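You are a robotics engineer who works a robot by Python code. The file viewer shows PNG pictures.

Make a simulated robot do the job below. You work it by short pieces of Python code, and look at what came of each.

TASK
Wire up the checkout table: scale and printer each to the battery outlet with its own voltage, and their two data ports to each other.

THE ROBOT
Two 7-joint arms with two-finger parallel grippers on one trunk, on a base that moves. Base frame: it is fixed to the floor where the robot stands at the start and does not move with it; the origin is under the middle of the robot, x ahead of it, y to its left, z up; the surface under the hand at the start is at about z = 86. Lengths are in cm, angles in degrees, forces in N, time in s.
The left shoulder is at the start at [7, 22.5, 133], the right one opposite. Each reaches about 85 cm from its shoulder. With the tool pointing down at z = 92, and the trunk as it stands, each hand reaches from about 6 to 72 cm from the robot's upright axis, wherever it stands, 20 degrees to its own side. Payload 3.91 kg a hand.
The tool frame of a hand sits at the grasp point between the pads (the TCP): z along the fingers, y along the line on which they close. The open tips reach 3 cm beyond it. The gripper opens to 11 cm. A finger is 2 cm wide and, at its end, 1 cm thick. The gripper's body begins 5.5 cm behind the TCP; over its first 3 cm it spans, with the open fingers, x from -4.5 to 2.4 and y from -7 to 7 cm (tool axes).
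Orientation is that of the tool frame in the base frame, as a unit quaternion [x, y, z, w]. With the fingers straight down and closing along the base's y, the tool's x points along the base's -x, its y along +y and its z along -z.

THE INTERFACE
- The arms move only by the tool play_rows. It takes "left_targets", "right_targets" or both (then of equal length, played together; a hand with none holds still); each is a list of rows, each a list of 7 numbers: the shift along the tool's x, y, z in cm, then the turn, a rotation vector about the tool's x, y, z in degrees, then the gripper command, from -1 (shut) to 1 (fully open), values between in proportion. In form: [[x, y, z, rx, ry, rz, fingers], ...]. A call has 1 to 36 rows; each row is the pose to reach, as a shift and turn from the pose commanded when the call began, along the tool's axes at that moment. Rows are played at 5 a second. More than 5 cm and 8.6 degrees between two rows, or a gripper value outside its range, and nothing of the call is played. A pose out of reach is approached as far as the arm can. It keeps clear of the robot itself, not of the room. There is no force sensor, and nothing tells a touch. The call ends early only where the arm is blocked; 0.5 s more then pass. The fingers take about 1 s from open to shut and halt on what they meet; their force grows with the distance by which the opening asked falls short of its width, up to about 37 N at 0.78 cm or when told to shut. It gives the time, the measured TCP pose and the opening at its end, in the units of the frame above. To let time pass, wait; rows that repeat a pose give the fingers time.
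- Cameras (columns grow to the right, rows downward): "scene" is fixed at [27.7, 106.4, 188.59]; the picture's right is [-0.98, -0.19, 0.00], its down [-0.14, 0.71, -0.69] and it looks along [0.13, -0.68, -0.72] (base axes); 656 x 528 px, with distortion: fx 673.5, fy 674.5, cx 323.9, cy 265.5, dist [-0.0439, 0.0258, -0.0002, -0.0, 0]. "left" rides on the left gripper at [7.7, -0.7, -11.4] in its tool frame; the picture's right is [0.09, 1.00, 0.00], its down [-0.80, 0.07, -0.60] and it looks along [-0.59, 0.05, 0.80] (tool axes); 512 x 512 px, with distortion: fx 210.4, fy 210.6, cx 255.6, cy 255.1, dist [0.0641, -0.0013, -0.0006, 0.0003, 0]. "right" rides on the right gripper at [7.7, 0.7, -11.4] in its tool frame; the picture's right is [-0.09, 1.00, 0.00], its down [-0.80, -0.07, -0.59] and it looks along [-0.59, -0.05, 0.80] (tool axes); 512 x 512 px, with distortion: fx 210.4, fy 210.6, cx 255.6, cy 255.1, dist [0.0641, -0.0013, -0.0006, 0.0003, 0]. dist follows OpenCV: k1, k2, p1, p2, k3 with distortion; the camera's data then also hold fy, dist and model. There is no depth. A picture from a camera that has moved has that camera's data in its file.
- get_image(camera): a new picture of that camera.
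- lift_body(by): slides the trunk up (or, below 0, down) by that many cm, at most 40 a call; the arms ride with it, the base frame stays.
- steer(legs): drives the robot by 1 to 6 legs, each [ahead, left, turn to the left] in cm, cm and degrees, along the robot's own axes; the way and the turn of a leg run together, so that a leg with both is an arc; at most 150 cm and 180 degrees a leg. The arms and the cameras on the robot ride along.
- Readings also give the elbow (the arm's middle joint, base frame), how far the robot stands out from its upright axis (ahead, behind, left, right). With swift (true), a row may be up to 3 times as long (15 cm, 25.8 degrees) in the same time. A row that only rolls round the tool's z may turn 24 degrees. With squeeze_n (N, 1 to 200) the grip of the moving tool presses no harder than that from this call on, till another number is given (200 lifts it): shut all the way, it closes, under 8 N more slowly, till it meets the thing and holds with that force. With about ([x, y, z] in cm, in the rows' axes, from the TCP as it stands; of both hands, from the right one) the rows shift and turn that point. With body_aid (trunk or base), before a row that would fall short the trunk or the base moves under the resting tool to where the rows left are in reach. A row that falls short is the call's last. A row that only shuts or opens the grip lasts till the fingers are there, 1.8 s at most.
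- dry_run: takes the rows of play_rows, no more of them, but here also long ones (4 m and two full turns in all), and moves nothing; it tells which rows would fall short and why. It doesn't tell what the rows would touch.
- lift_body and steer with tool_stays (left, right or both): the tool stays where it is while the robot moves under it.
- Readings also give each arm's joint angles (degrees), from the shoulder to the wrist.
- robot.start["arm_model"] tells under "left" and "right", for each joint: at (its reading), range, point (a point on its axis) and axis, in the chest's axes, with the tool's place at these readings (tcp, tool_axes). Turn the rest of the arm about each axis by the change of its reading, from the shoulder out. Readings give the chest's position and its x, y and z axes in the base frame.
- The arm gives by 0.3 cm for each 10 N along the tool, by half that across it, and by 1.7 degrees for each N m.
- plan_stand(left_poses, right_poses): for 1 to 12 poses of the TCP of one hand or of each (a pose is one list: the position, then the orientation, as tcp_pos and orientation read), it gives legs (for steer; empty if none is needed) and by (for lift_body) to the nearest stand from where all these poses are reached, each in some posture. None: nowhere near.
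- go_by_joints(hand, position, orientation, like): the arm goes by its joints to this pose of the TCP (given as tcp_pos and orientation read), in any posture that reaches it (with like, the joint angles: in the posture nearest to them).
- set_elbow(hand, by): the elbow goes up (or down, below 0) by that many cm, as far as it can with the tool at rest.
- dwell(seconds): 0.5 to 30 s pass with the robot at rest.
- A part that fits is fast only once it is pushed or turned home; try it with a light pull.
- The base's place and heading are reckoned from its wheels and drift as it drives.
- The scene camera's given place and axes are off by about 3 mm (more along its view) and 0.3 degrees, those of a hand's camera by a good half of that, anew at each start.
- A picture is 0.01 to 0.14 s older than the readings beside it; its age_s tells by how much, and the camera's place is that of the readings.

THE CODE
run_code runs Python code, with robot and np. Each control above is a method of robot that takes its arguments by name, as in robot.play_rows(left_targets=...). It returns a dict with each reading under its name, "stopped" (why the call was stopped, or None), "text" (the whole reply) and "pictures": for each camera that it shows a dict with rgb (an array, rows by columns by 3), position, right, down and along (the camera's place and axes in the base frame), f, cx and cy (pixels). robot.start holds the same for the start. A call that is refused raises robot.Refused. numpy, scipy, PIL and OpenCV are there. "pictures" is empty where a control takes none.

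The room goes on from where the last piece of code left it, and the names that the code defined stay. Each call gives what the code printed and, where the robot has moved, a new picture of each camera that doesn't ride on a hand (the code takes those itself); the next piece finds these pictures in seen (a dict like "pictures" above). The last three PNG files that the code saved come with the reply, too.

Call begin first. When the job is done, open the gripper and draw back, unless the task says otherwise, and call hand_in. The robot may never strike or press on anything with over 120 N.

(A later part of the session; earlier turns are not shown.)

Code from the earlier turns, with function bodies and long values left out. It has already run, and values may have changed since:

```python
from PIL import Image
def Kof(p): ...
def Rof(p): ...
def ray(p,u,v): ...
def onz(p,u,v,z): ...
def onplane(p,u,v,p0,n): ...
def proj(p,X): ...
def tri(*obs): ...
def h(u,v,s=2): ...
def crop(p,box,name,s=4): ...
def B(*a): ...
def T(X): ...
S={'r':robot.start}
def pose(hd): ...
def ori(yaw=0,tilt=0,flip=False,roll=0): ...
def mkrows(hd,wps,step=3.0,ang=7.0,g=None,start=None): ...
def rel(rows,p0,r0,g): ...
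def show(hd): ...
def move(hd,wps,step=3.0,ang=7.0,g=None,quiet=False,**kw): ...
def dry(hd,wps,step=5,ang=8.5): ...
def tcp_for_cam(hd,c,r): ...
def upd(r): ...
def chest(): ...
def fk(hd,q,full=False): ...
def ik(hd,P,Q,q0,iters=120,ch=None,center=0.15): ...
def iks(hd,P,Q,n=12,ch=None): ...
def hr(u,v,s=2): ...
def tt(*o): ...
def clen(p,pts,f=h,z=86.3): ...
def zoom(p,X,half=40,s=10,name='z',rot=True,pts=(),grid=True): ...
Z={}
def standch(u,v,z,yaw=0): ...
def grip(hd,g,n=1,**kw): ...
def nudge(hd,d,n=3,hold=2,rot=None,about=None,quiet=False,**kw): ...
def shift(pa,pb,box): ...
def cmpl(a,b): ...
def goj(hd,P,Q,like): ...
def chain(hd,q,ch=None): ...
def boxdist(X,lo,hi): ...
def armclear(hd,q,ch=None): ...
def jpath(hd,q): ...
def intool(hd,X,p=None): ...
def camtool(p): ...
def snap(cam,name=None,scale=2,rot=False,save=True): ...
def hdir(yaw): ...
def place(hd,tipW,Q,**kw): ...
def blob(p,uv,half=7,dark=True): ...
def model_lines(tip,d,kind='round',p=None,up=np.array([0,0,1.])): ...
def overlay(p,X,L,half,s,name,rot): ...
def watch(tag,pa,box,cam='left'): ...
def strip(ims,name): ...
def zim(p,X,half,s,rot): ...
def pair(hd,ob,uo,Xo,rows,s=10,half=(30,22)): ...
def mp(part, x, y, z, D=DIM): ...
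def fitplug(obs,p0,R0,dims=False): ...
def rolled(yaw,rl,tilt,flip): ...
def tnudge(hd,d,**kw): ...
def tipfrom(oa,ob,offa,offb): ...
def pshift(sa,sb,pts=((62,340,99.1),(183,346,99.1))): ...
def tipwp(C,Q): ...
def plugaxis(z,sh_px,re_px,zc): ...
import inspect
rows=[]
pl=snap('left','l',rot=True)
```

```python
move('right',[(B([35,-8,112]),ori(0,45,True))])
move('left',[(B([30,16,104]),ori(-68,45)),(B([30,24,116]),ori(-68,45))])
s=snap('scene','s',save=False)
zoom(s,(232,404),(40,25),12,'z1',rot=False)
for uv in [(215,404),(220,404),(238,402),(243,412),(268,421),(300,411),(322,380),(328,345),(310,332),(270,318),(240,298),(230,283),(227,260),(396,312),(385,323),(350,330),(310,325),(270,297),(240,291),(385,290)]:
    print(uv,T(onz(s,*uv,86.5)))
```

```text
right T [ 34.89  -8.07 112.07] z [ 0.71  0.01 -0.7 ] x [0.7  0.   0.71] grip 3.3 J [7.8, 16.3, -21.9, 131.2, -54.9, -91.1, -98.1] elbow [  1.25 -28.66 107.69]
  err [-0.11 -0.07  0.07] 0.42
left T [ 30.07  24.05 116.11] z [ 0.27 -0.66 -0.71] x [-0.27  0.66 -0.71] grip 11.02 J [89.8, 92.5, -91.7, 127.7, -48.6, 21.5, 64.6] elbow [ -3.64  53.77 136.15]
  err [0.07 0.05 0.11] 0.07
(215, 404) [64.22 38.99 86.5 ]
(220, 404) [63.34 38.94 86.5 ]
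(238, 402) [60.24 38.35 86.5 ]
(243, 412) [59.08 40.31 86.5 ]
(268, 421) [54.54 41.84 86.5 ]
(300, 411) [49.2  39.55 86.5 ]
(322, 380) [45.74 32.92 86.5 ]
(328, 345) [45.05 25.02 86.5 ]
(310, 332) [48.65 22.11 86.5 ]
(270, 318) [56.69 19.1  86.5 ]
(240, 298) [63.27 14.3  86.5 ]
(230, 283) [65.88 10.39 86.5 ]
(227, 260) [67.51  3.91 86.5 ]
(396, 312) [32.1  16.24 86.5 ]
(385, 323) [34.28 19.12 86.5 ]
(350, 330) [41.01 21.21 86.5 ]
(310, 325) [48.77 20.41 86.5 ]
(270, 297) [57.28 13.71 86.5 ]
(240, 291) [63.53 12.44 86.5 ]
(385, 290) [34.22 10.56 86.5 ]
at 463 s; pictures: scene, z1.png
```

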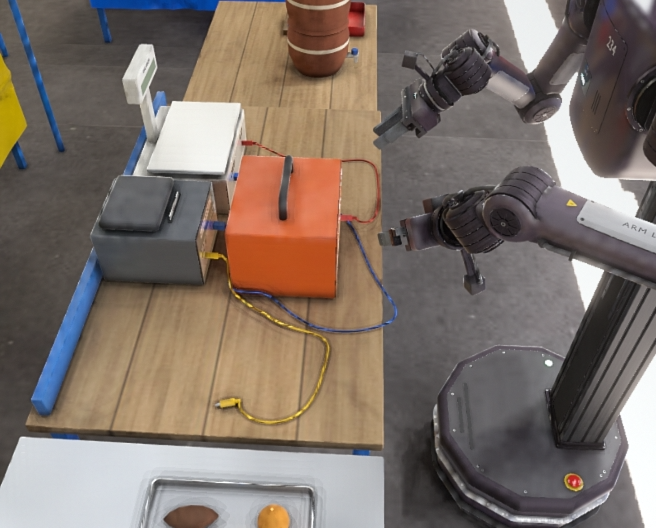

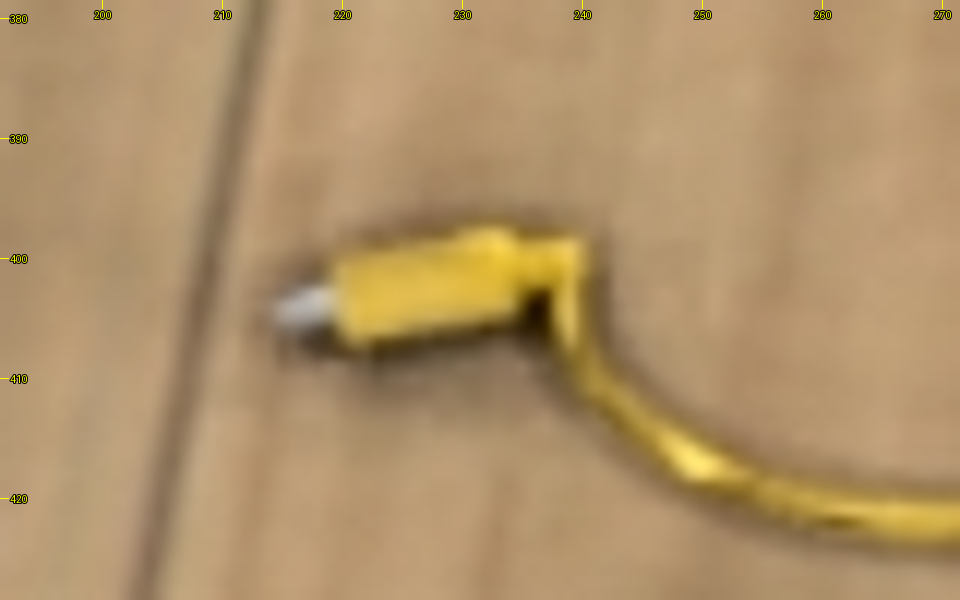

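```python
sh,yw=plugaxis(Z['z1'],(342,303),(515,278),86.72)
G=sh-hdir(yw)*3.38; G[2]=88.95
print(T(chest()[0]))
for st in [(1,44),(-3,48),(1,52),(-6,50),(4,56)]:
    ch=standch(*st,136)
    q,e,m=ik('right',G,ori(yw,45,True),[51.1, 36.6, -93.8, 100.5, -9.4, -63.4, -79.0],ch=ch)
    print(st,q.round(0),round(e,2),round(m))
print({k:v for k,v in S['r'].items() if k not in('pictures','text')})
```

```text
shoulder [63.3  39.03 86.72] len 2.53 yaw 13.0
[-11.     1.68 136.15]
(1, 44) [ 47.  29. -85.  79.  -8. -41. -98.] 0.0 52
(-3, 48) [ 49.  29. -83.  72. -11. -34. -98.] 0.0 52
(1, 52) [  45.   39.  -82.   83.   -8.  -35. -100.] 0.0 61
(-6, 50) [ 51.  28. -83.  65. -13. -28. -98.] 0.0 51
(4, 56) [  41.   48.  -81.   90.   -5.  -33. -102.] 0.0 54
{'stopped': None, 'taken': '', 't': 462.9, 'left_tcp_pos': [26.6, 27.84, 116.11], 'left_orientation': [0.464, 0.799, -0.192, 0.331], 'left_grip_width': 11.02, 'left_joint angles': [89.8, 92.5, -91.7, 127.7, -48.6, 21.5, 64.6], 'left_elbow': [-10.77, 52.81, 136.15], 'right_tcp_pos': [35.67, -3.3, 112.08], 'right_orientation': [0.921, 0.062, 0.384, -0.027], 'right_grip_width': 3.3, 'right_joint angles': [8.0, 16.5, -22.2, 131.1, -54.8, -91.0, -97.9], 'right_elbow': [5.5, -28.59, 107.84], 'trunk travel left (down, up)': [-85.7, 8.3], 'robot x, y, heading': [-11.19, -0.12, 7.6], 'stands out': [49.0, 26.5, 59.4, 37.0], 'chest position': [-11.13, 0.2, 136.15], 'chest axes': [[0.9911, 0.1328, -0.0024], [-0.1328, 0.9911, -0.0013], [0.0022, 0.0017, 1.0]], "left joints allow a turn about the tool's z of": [230.0, -100.0], "right joints allow a turn about the tool's z of": [340.0, -80.0], 'left hand out of reach, approached as far as the arm can': 'row 13 (row 13: joint 3, 5 at its end (1 is at the shoulder); short by 1.5 cm and 1.0 degrees)',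 'cut short': 'leg 1'}
at 463 s; pictures: none, as the robot has not moved
```

```python
r=upd(robot.steer(legs=[[0,44,0],[5,0,0]])); print(r['stopped'],T(chest()[0]))
show('right');show('left')
H=G+np.array([0,0,5.5])
dry('right',[(H+np.array([0,0,8]),ori(yw,45,True)),(H,ori(yw,45,True))])
```

```text
None [ -5.87  44.89 136.15]
right T [ 40.03  35.67 111.89] z [ 0.71  0.01 -0.71] x [0.71 0.01 0.71] grip 3.3 J [7.8, 16.4, -22.0, 131.3, -54.8, -91.1, -98.0] elbow [  6.65  14.61 107.41]
left T [ 34.92  67.73 116.  ] z [ 0.27 -0.66 -0.71] x [-0.27  0.65 -0.71] grip 11.02 J [89.8, 92.6, -91.7, 127.9, -48.6, 21.6, 64.7] elbow [  0.9   97.51 135.88]
every row is in reach
at 467 s; pictures: scene
```

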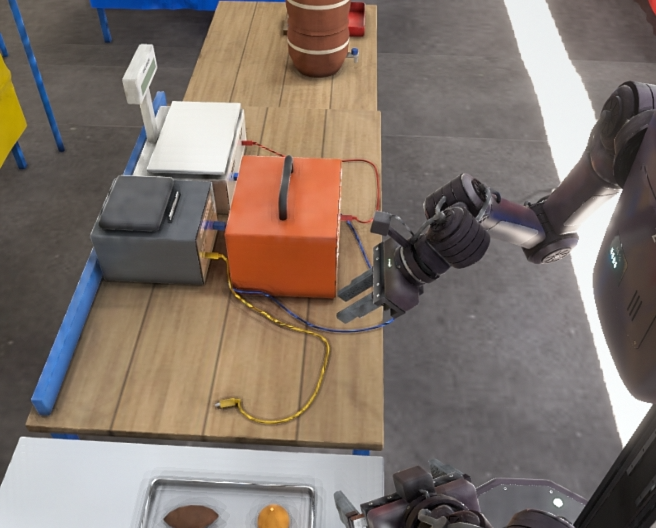

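```python
move('right',[(H+np.array([0,0,8]),ori(yw,45,True)),(H,ori(yw,45,True))],g=-0.48)
pr=snap('right','r',rot=False)
zoom(pr,(257,225),(50,45),10,'z1',rot=False)
```

```text
right T [59.95 38.12 94.42] z [ 0.69  0.16 -0.71] x [0.69 0.16 0.71] grip 2.9 J [41.2, 23.9, -60.0, 73.6, -17.0, -41.7, -113.3] elbow [ 19.89  12.01 115.73]
  err [-0.06 -0.15 -0.03] 0.17
at 470 s; pictures: scene, r.png, z1.png
```

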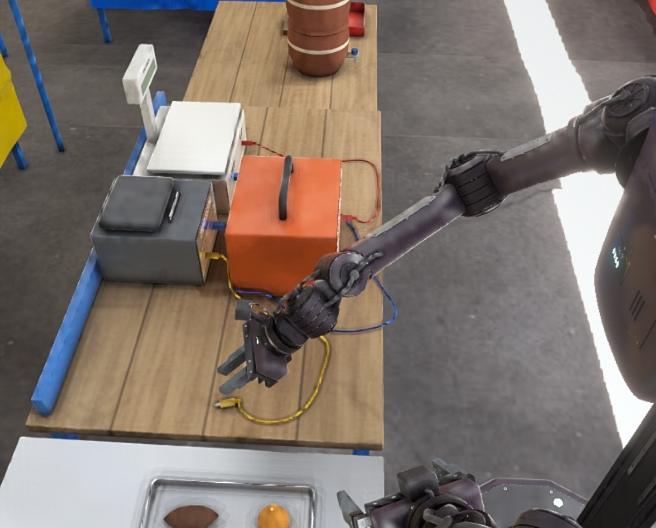

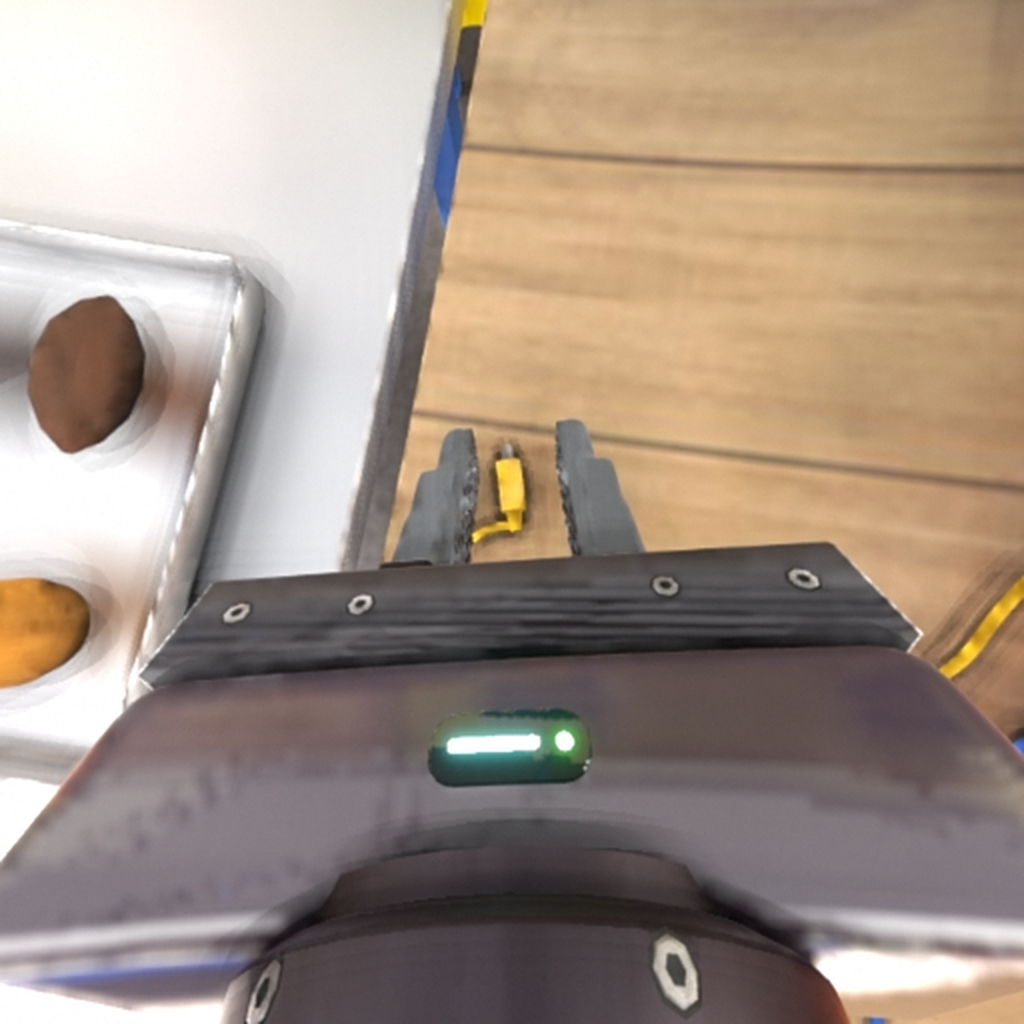

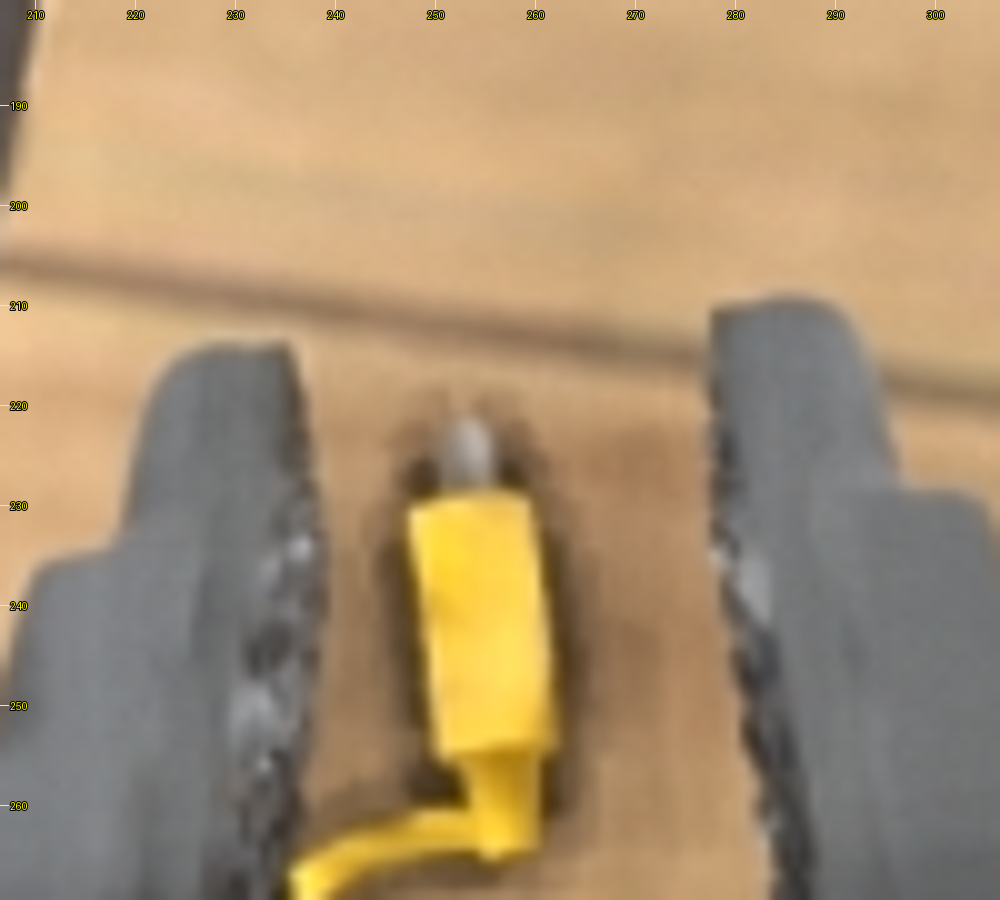

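```python
sh,yw=plugaxis(Z['z1'],(469,502),(498,754),86.72)
G=sh-hdir(yw)*3.38; G[2]=88.95
move('right',[(G+np.array([0,0,1.5]),ori(yw,45,True)),(G,ori(yw,45,True)),(G,ori(yw,45,True))],step=1.5)
pr=snap('right','r',rot=False,save=False)
zoom(pr,(257,225),(50,45),10,'z1',rot=False)
```

```text
shoulder [62.98 39.36 86.72] len 2.66 yaw 15.7
right T [59.85 38.44 89.26] z [ 0.68  0.19 -0.71] x [0.68 0.19 0.71] grip 2.9 J [40.8, 20.9, -64.5, 64.5, -12.0, -33.6, -116.6] elbow [ 20.08  13.53 114.97]
  err [0.12 0.   0.31] 0.25
at 472 s; pictures: scene, z1.png
```

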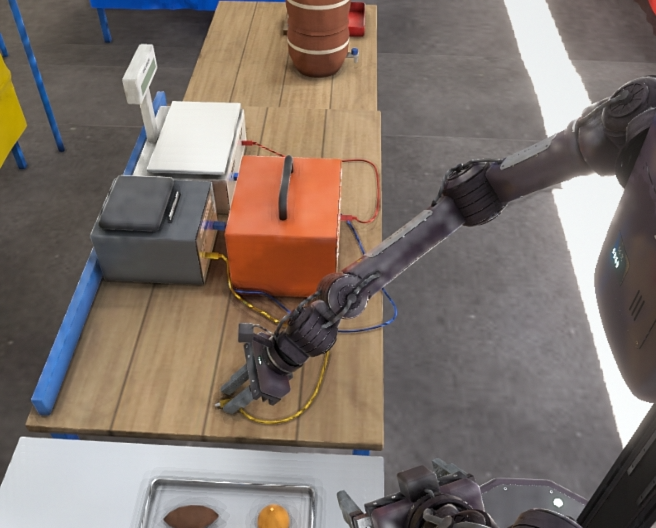

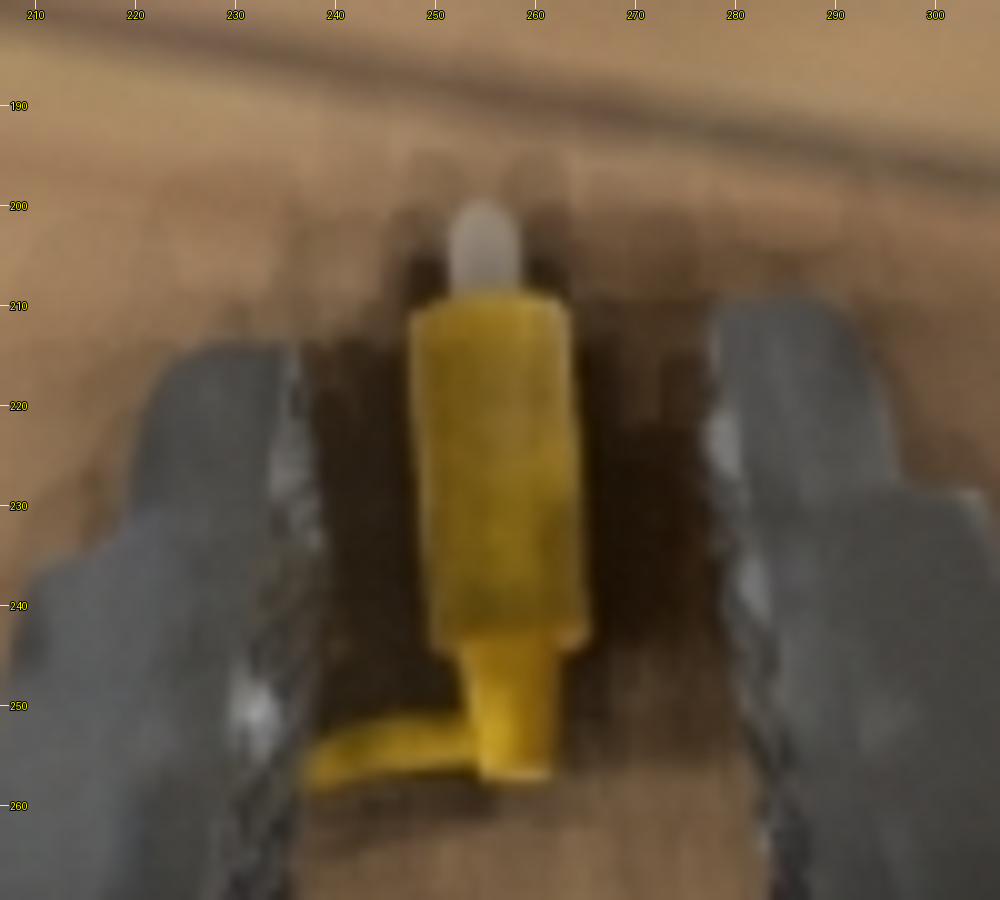

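```python
sh2,yw2=plugaxis(Z['z1'],(490,307),(512,642),86.72)
print(T(pr['tcp'][0]), intool('right',sh2,pr))
d=T(-hdir(yw)*0.33); d[2]=-0.15
nudge('right',d)
pr=snap('right','r',rot=False,save=False)
zoom(pr,(257,225),(50,45),10,'z1',rot=False)
```

```text
shoulder [63.02 39.34 86.72] len 2.72 yaw 15.6
[59.75 38.46 89.32] [0.56 0.03 4.23]
nudge right [-0.32 -0.09 -0.15] moved [-0.49 -0.15 -0.07] now [59.36 38.3  89.19] z [ 0.68  0.19 -0.71] grip 2.9
at 473 s; pictures: scene, z1.png
```

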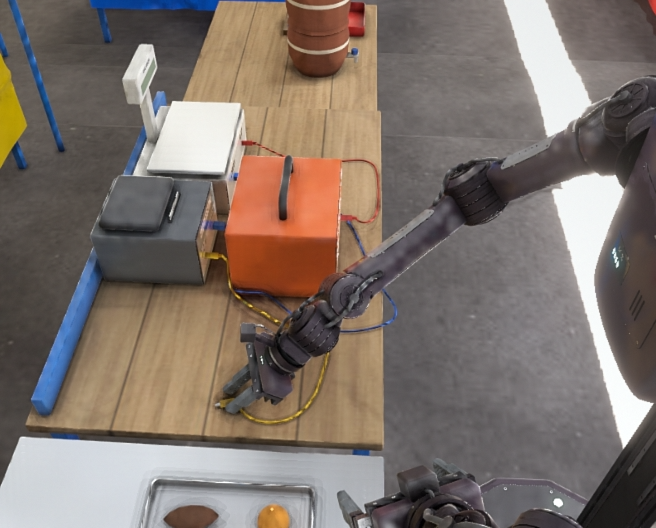

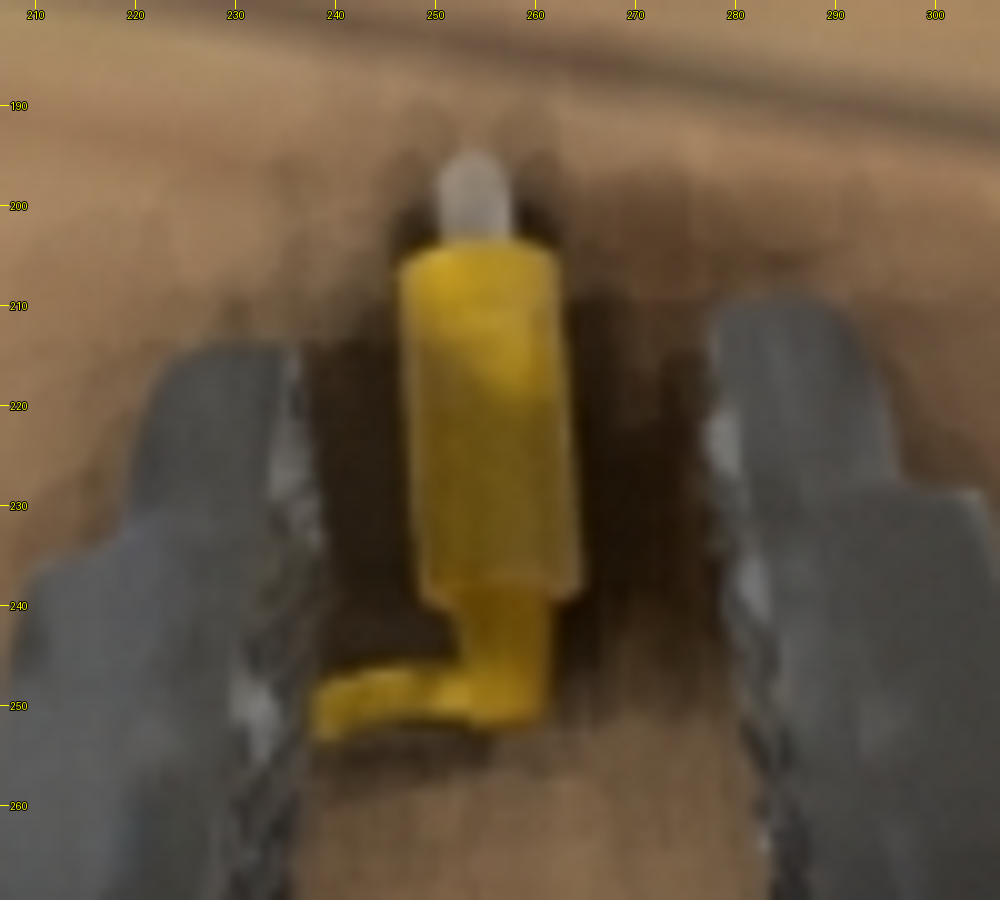

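```python
nudge('right',[-0.03,0.1,-0.05],n=1,hold=1)
grip('right',-1,3,squeeze_n=200)
a=snap('right','r',save=False)
nudge('right',[-1.5,-1,6],n=4)
b=snap('right','r',save=False)
Image.fromarray(np.hstack([zim(a,(257,225),(35,45),9,False),zim(b,(257,225),(35,45),9,False)])).save('rows.png')
```

```text
nudge right [-0.03  0.1  -0.05] moved [-0.07  0.16 -0.16] now [59.29 38.46 89.03] z [ 0.68  0.19 -0.71] grip 2.9
grip right 1.1 None
nudge right [-1.5 -1.   6. ] moved [-1.4  -1.02  5.87] now [57.89 37.43 94.88] z [ 0.68  0.19 -0.7 ] grip 1.1
at 476 s; pictures: scene, rows.png
```

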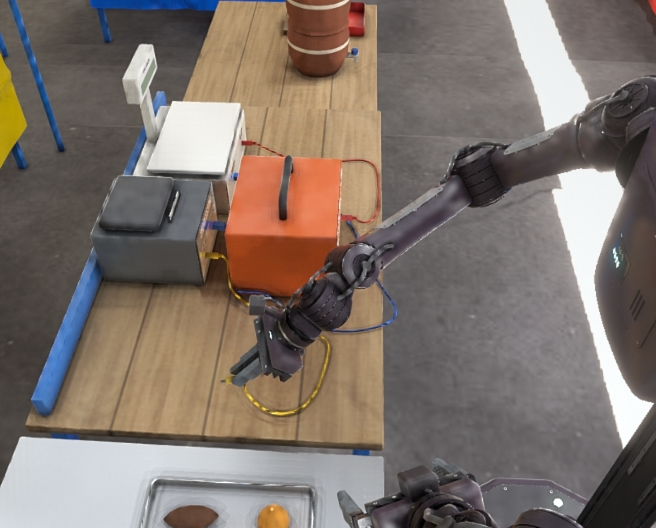

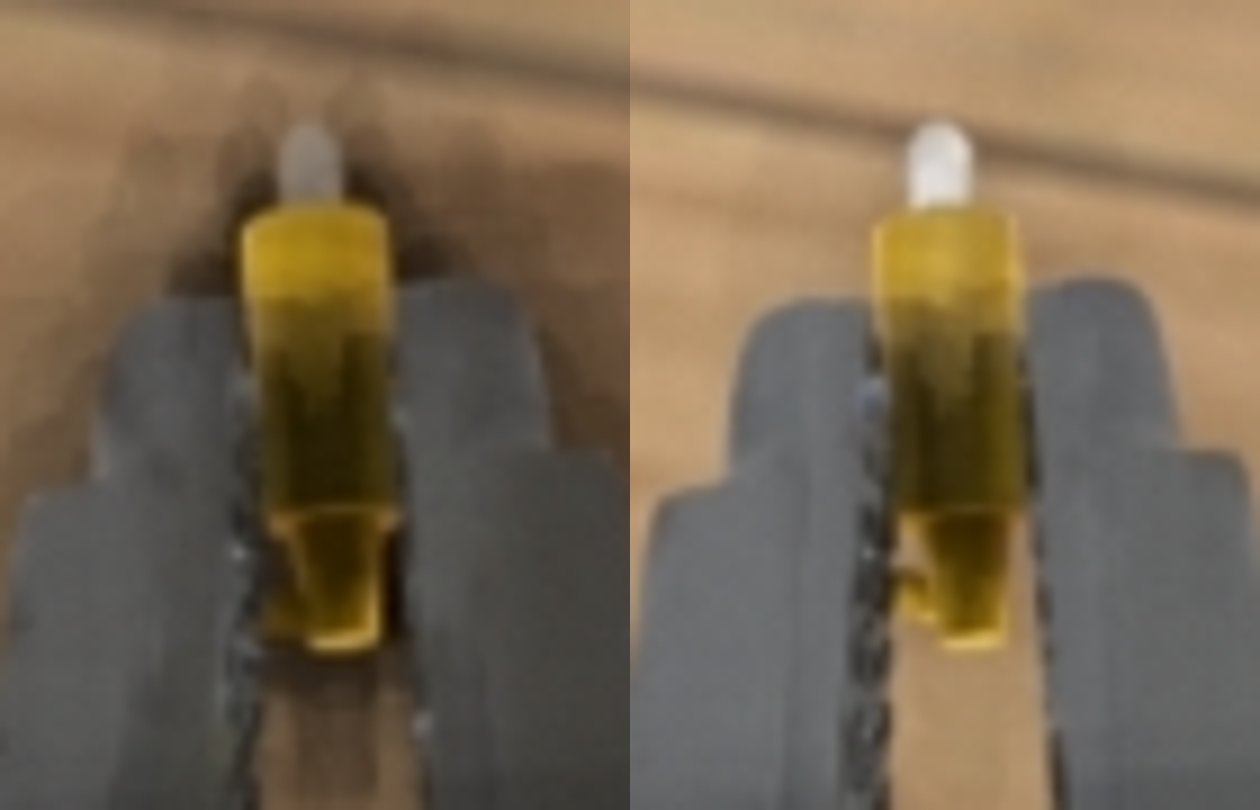

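```python
QI=ori(0,45,True)
move('right',[(B([50,38,100]),ori(8,45,True)),(B([40,34,100]),QI)],step=2)
pr=snap('right','r',rot=False)
```

```text
right T [ 40.2   33.84 100.08] z [ 0.7   0.   -0.71] x [0.71 0.   0.7 ] grip 1.1 J [31.8, 49.4, -72.1, 121.8, -2.0, -71.1, -99.4] elbow [ 12.5    1.09 118.75]
  err [ 0.2  -0.16  0.08] 0.47
at 478 s; pictures: scene, r.png
```

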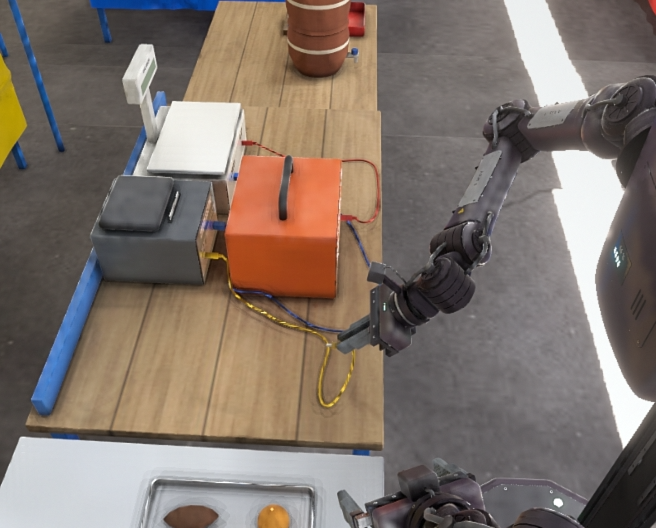

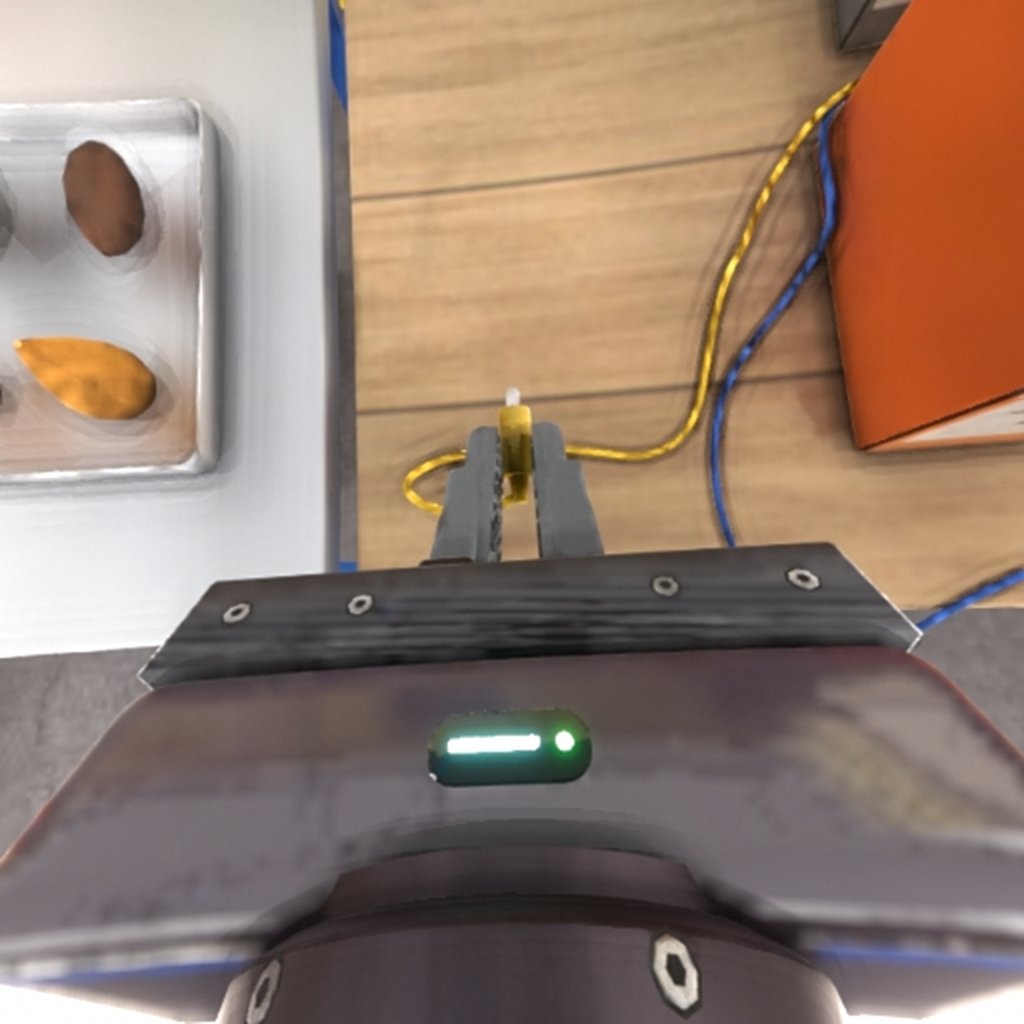

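```python
wp=[(B([37,26,97]),QI),(B([35.5,16,94]),QI),(B([35.5,9.2,93.5]),QI)]
dry('right',wp)
move('right',wp,step=1.5)
r=upd(robot.steer(legs=[[-4,-26,0]],tool_stays='right')); print(r['stopped'],T(chest()[0]))
show('right');show('left')
pr=snap('right','r',rot=False)
```

```text
every row is in reach
right T [35.32  9.22 93.42] z [ 0.71  0.   -0.7 ] x [0.7  0.   0.71] grip 1.1 J [27.9, 86.0, -85.4, 116.6, 14.8, -29.7, -97.5] elbow [  2.78  -7.41 132.61]
  err [-0.18  0.02 -0.08] 0.35
None [ -9.98  18.45 136.27]
right T [35.36  8.59 93.58] z [ 0.71 -0.   -0.71] x [ 0.71 -0.    0.71] grip 1.1 J [35.8, 43.9, -89.9, 111.9, 24.1, -66.3, -112.1] elbow [ 10.03 -23.44 117.32]
left T [ 30.93  40.78 116.13] z [ 0.27 -0.66 -0.7 ] x [-0.26  0.65 -0.71] grip 11.02 J [89.9, 92.6, -91.6, 127.8, -48.7, 21.7, 64.8] elbow [ -2.69  71.   136.01]
at 489 s; pictures: scene, r.png
```

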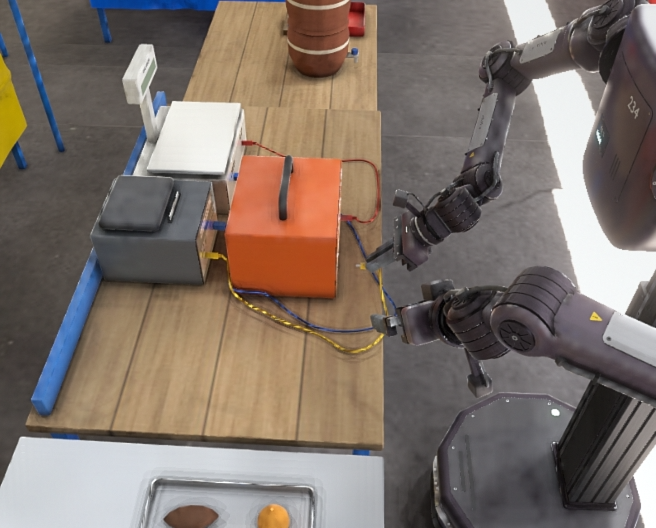

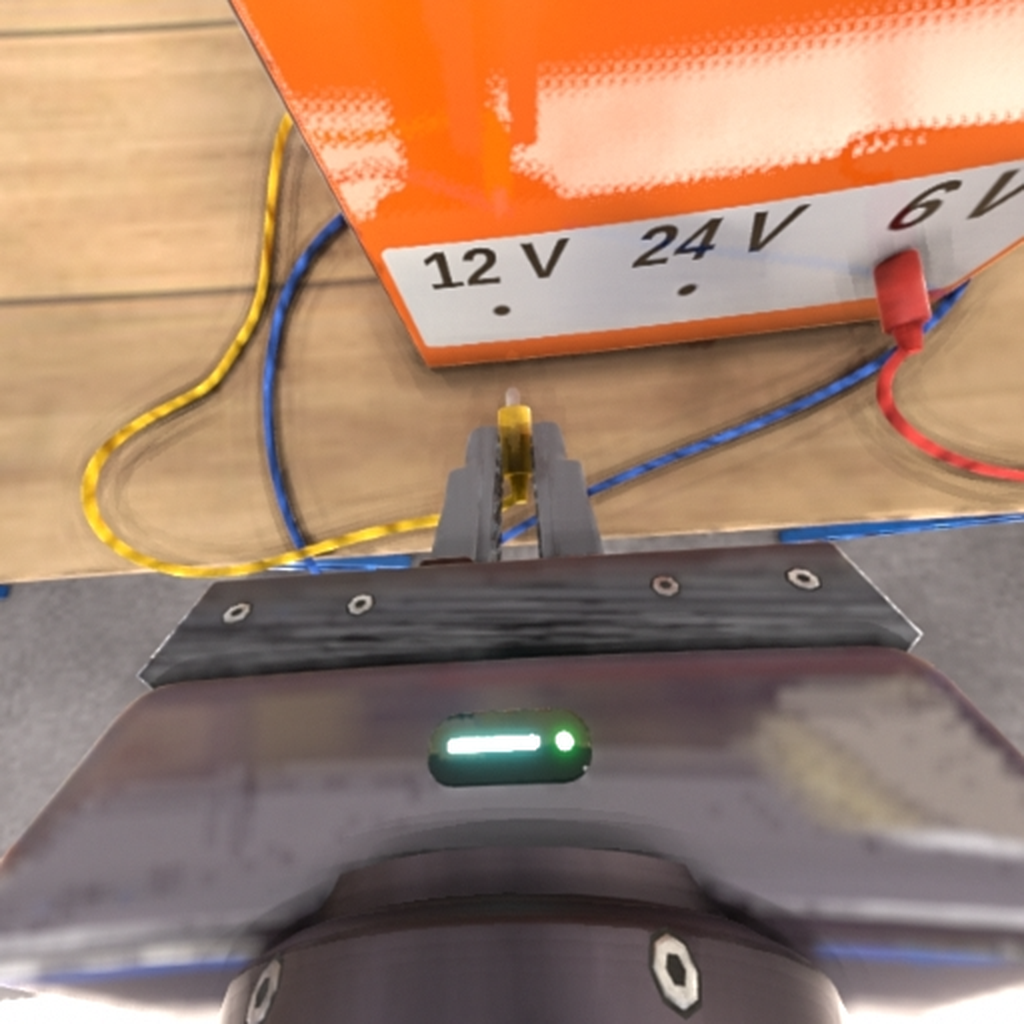

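```python
wp=[(B([32,34,106]),ori(-68,45)),(B([33.4,28.4,96.4]),ori(-68,45))]
dry('left',wp)
move('left',wp)
move('right',[(B([36.8,9.0,92.9]),QI)],step=1)
a=snap('right','a',save=False); b=snap('left','b',rot=True)
zoom(a,(255,185),(40,35),10,'z1',rot=False)
zoom(b,B([42.5,9.2,90.6]),(40,30),10,'z2',rot=True)
```

```text
every row is in reach
left T [33.36 28.34 96.33] z [ 0.27 -0.66 -0.7 ] x [-0.26  0.65 -0.71] grip 11.02 J [68.2, 60.4, -106.5, 111.1, -18.4, -1.4, 59.2] elbow [ 11.8   65.89 129.26]
  err [-0.04 -0.06 -0.07] 0.18
right T [36.72  9.04 92.92] z [ 0.7   0.   -0.71] x [0.71 0.   0.7 ] grip 1.1 J [34.5, 42.1, -86.0, 109.1, 19.3, -65.1, -110.8] elbow [ 10.22 -22.95 116.41]
  err [-0.08  0.04  0.02] 0.26
at 493 s; pictures: scene, b.png, z1.png, z2.png
```

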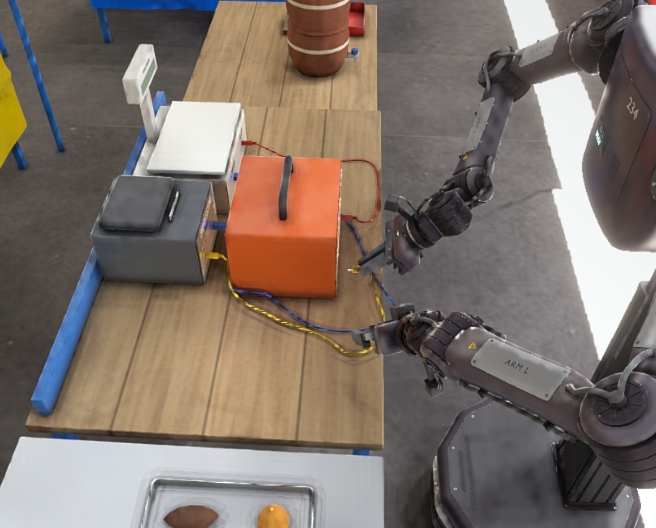

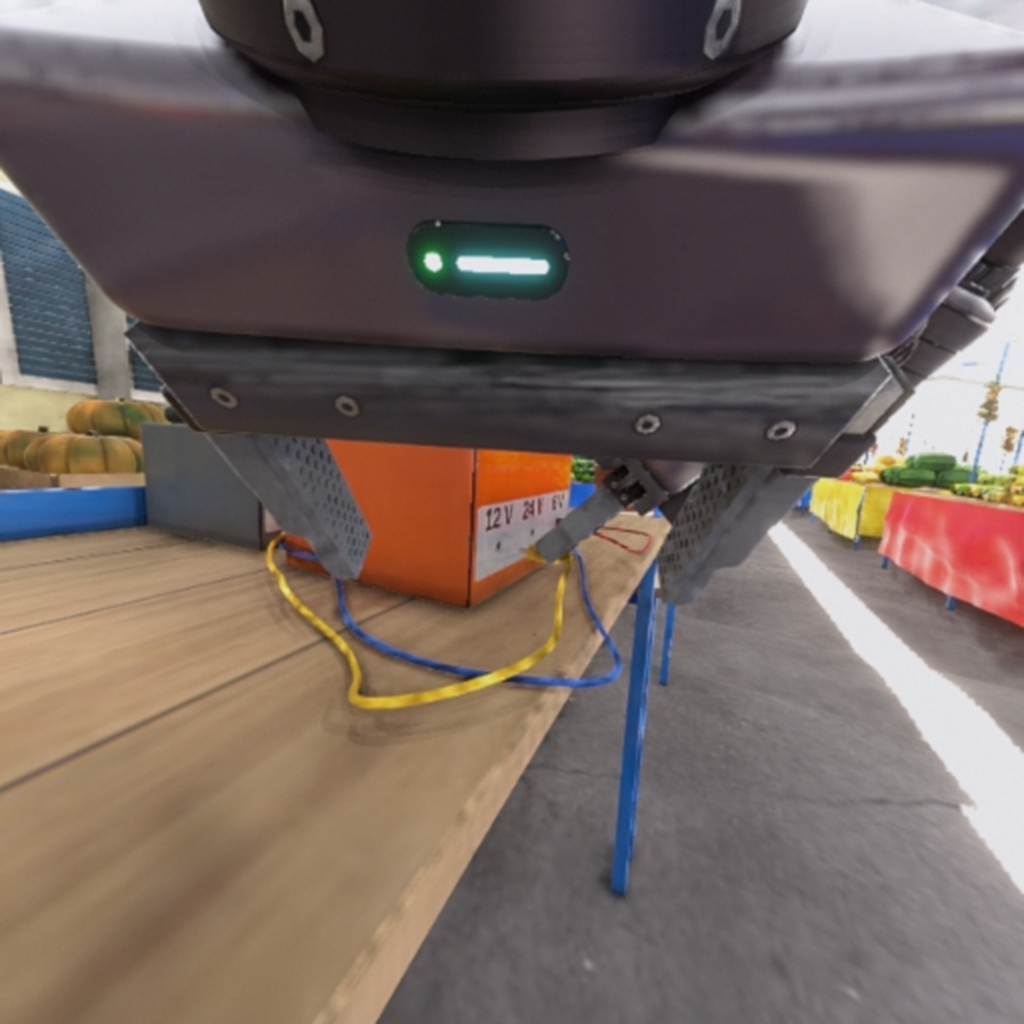

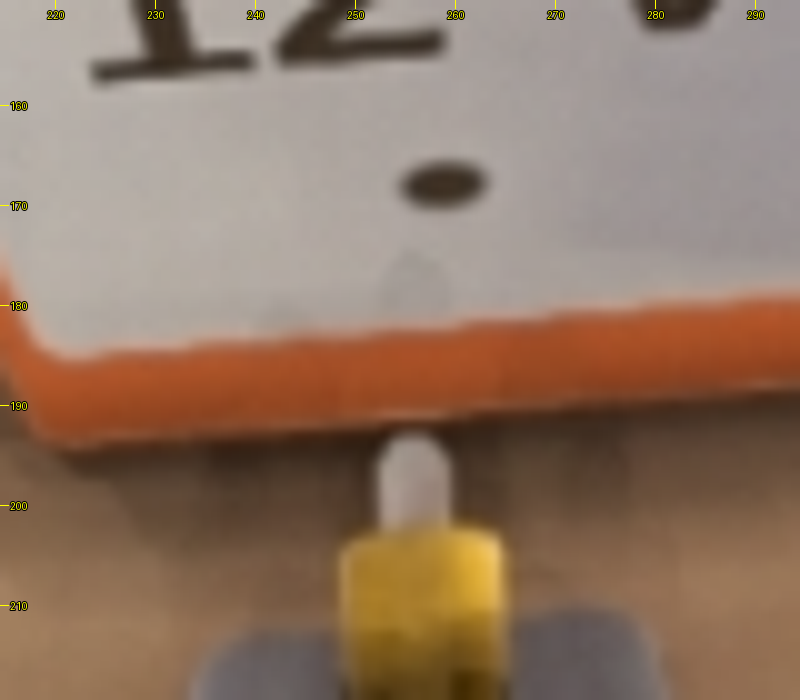

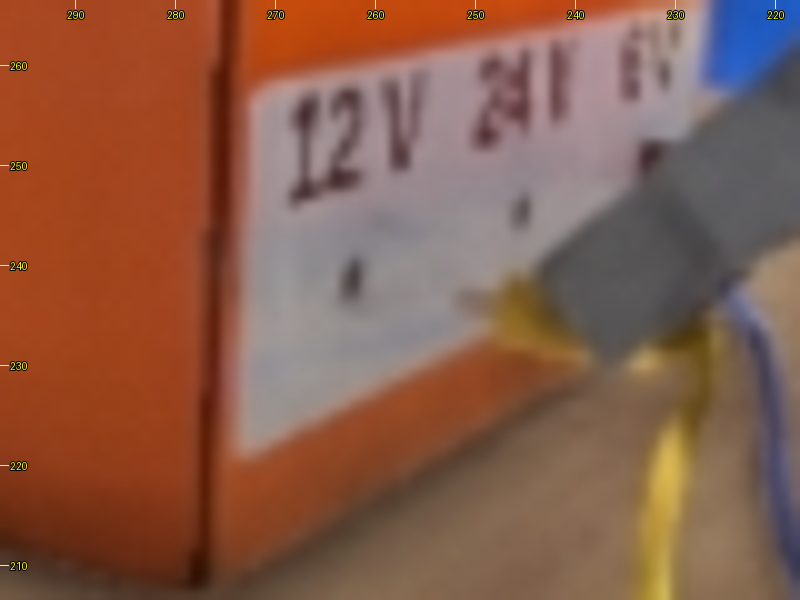

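```python
sa=blob(a,(259,168),(8,6)); sb=blob(b,(262.5,238.5),(4,5)); print(sa[1:],sb[1:])
so,e=tt(sa,sb); print('socket',so,e)
ti,e=tt(Z['z1'](413,440),Z['z2'](456,298)); print('tip',ti,e, intool('right',B(ti),a))
re,e=tt(Z['z1'](422,535),Z['z2'](505,303)); print('shoulder',re,e)
dl=so-ti; print(dl)
nudge('right',dl-np.array([0.45,0,0]))
a=snap('right','a',save=False); b=snap('left','b',save=False)
zoom(a,(255,195),(30,25),14,'z1',rot=False)
zoom(b,(258,238),(25,18),16,'z2',rot=True)
```

```text
(np.float64(258.8771176286246), np.float64(168.0479934374251)) (np.float64(262.2818562190947), np.float64(238.4416127805249))
socket [43.59  8.58 90.54] [0.13 0.13]
tip [41.43  8.95 90.65] [0.13 0.13] [1.75 0.11 4.99]
shoulder [40.59  8.91 90.71] [0.1 0.1]
[ 2.16 -0.37 -0.11]
nudge right [ 1.71 -0.37 -0.11] moved [ 1.88 -0.42 -0.21] now [38.6   8.62 92.71] z [ 0.7   0.   -0.71] grip 1.1
at 494 s; pictures: scene, z1.png, z2.png
```

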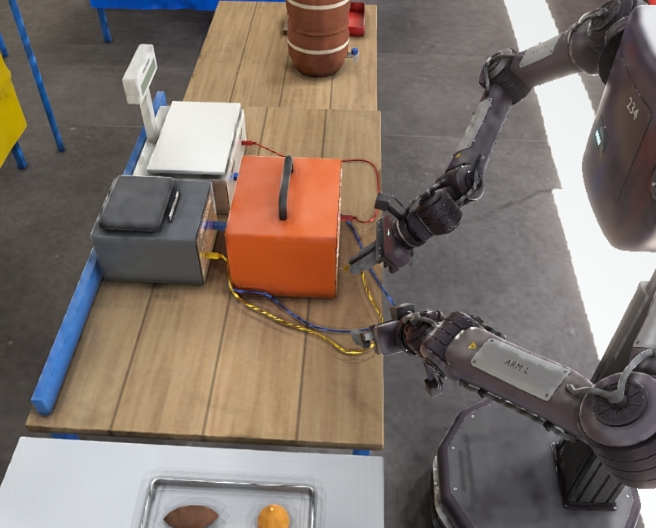

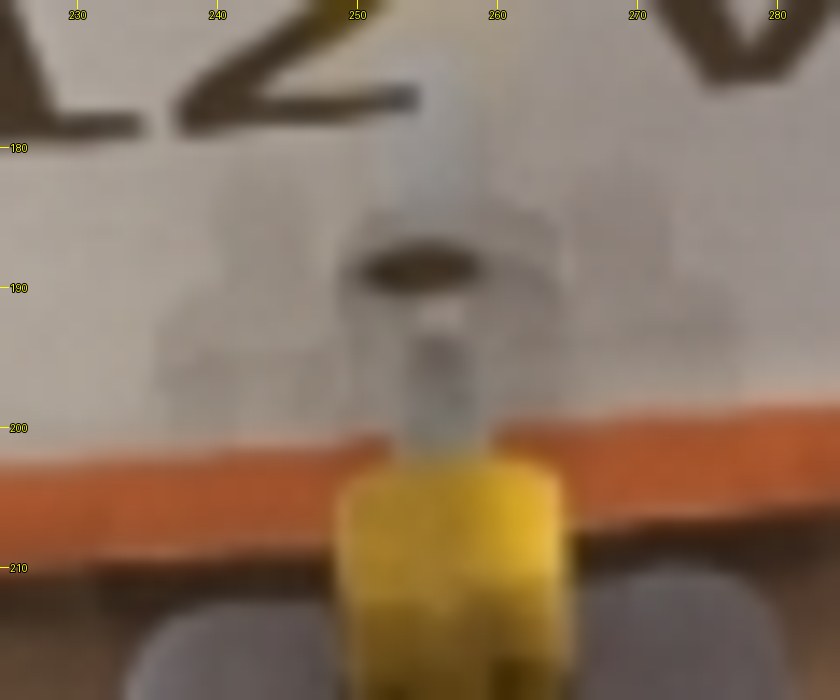

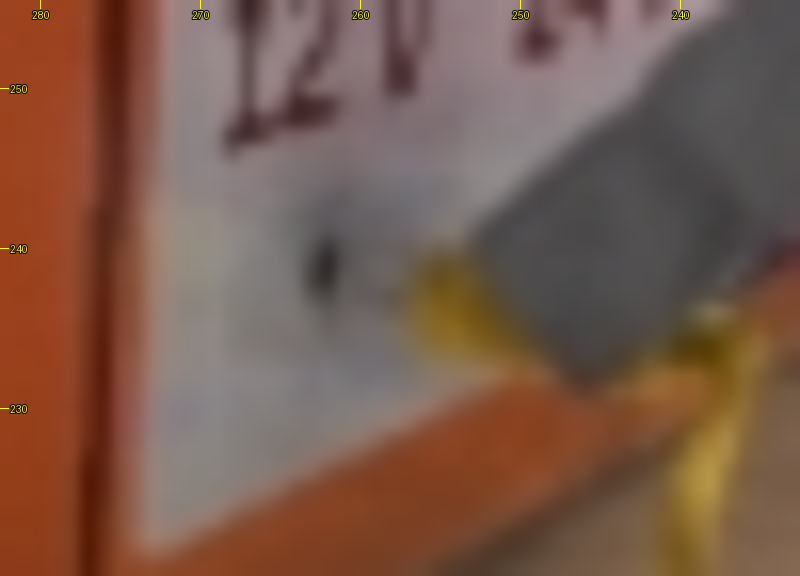

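```python
so,e=tt(Z['z1'](421,269),Z['z2'](323,268)); print('socket',so,e)
shd,e=tt(Z['z1'](450,478),Z['z2'](425,302)); print('shoulder',shd,e)
dl=so-shd; print(dl)
zoom(b,(258,238),(25,18),16,'z2',rot=True,pts=[B(so-np.array([k,0,0])) for k in (0,0.5,1,1.5,2,3,4)])
zoom(a,(255,195),(30,25),14,'z1',rot=False,pts=[B(so-np.array([k,0,0])) for k in (0,0.5,1,1.5,2)])
```

```text
socket [43.66  8.57 90.6 ] [0.09 0.09]
shoulder [42.49  8.48 90.41] [0.06 0.06]
[1.18 0.09 0.19]
at 494 s; pictures: z2.png, z1.png
```

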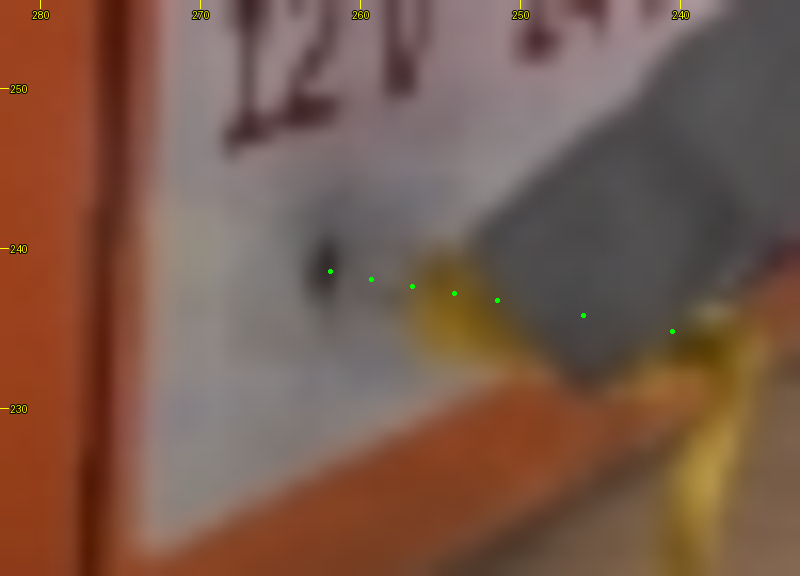

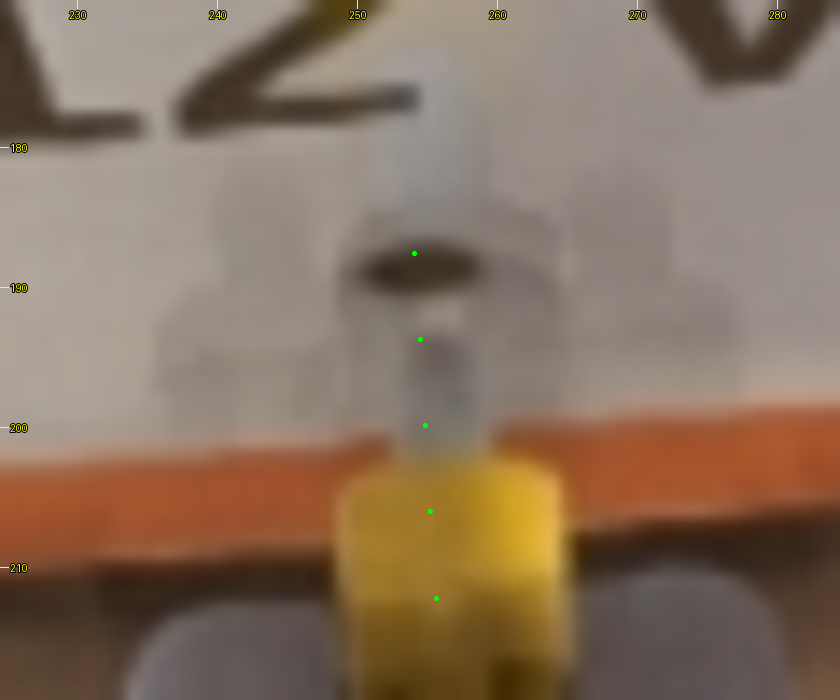

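```python
rows=[]
nudge('right',[0,0.08,0.15],n=2)
pair('right','left',(256,200),(258,238),rows)
nudge('right',[0.8,0,0])
a,b=pair('right','left',(256,200),(258,238),rows)
Image.fromarray(np.vstack(rows)).save('rows.png')
```

```text
nudge right [-0.    0.08  0.15] moved [-0.07  0.01  0.22] now [38.53  8.63 92.93] z [ 0.7   0.   -0.71] grip 1.1
nudge right [0.8 0.  0. ] moved [ 0.51 -0.01 -0.14] now [39.04  8.62 92.79] z [ 0.71  0.   -0.71] grip 1.1
at 497 s; pictures: scene, rows.png
```

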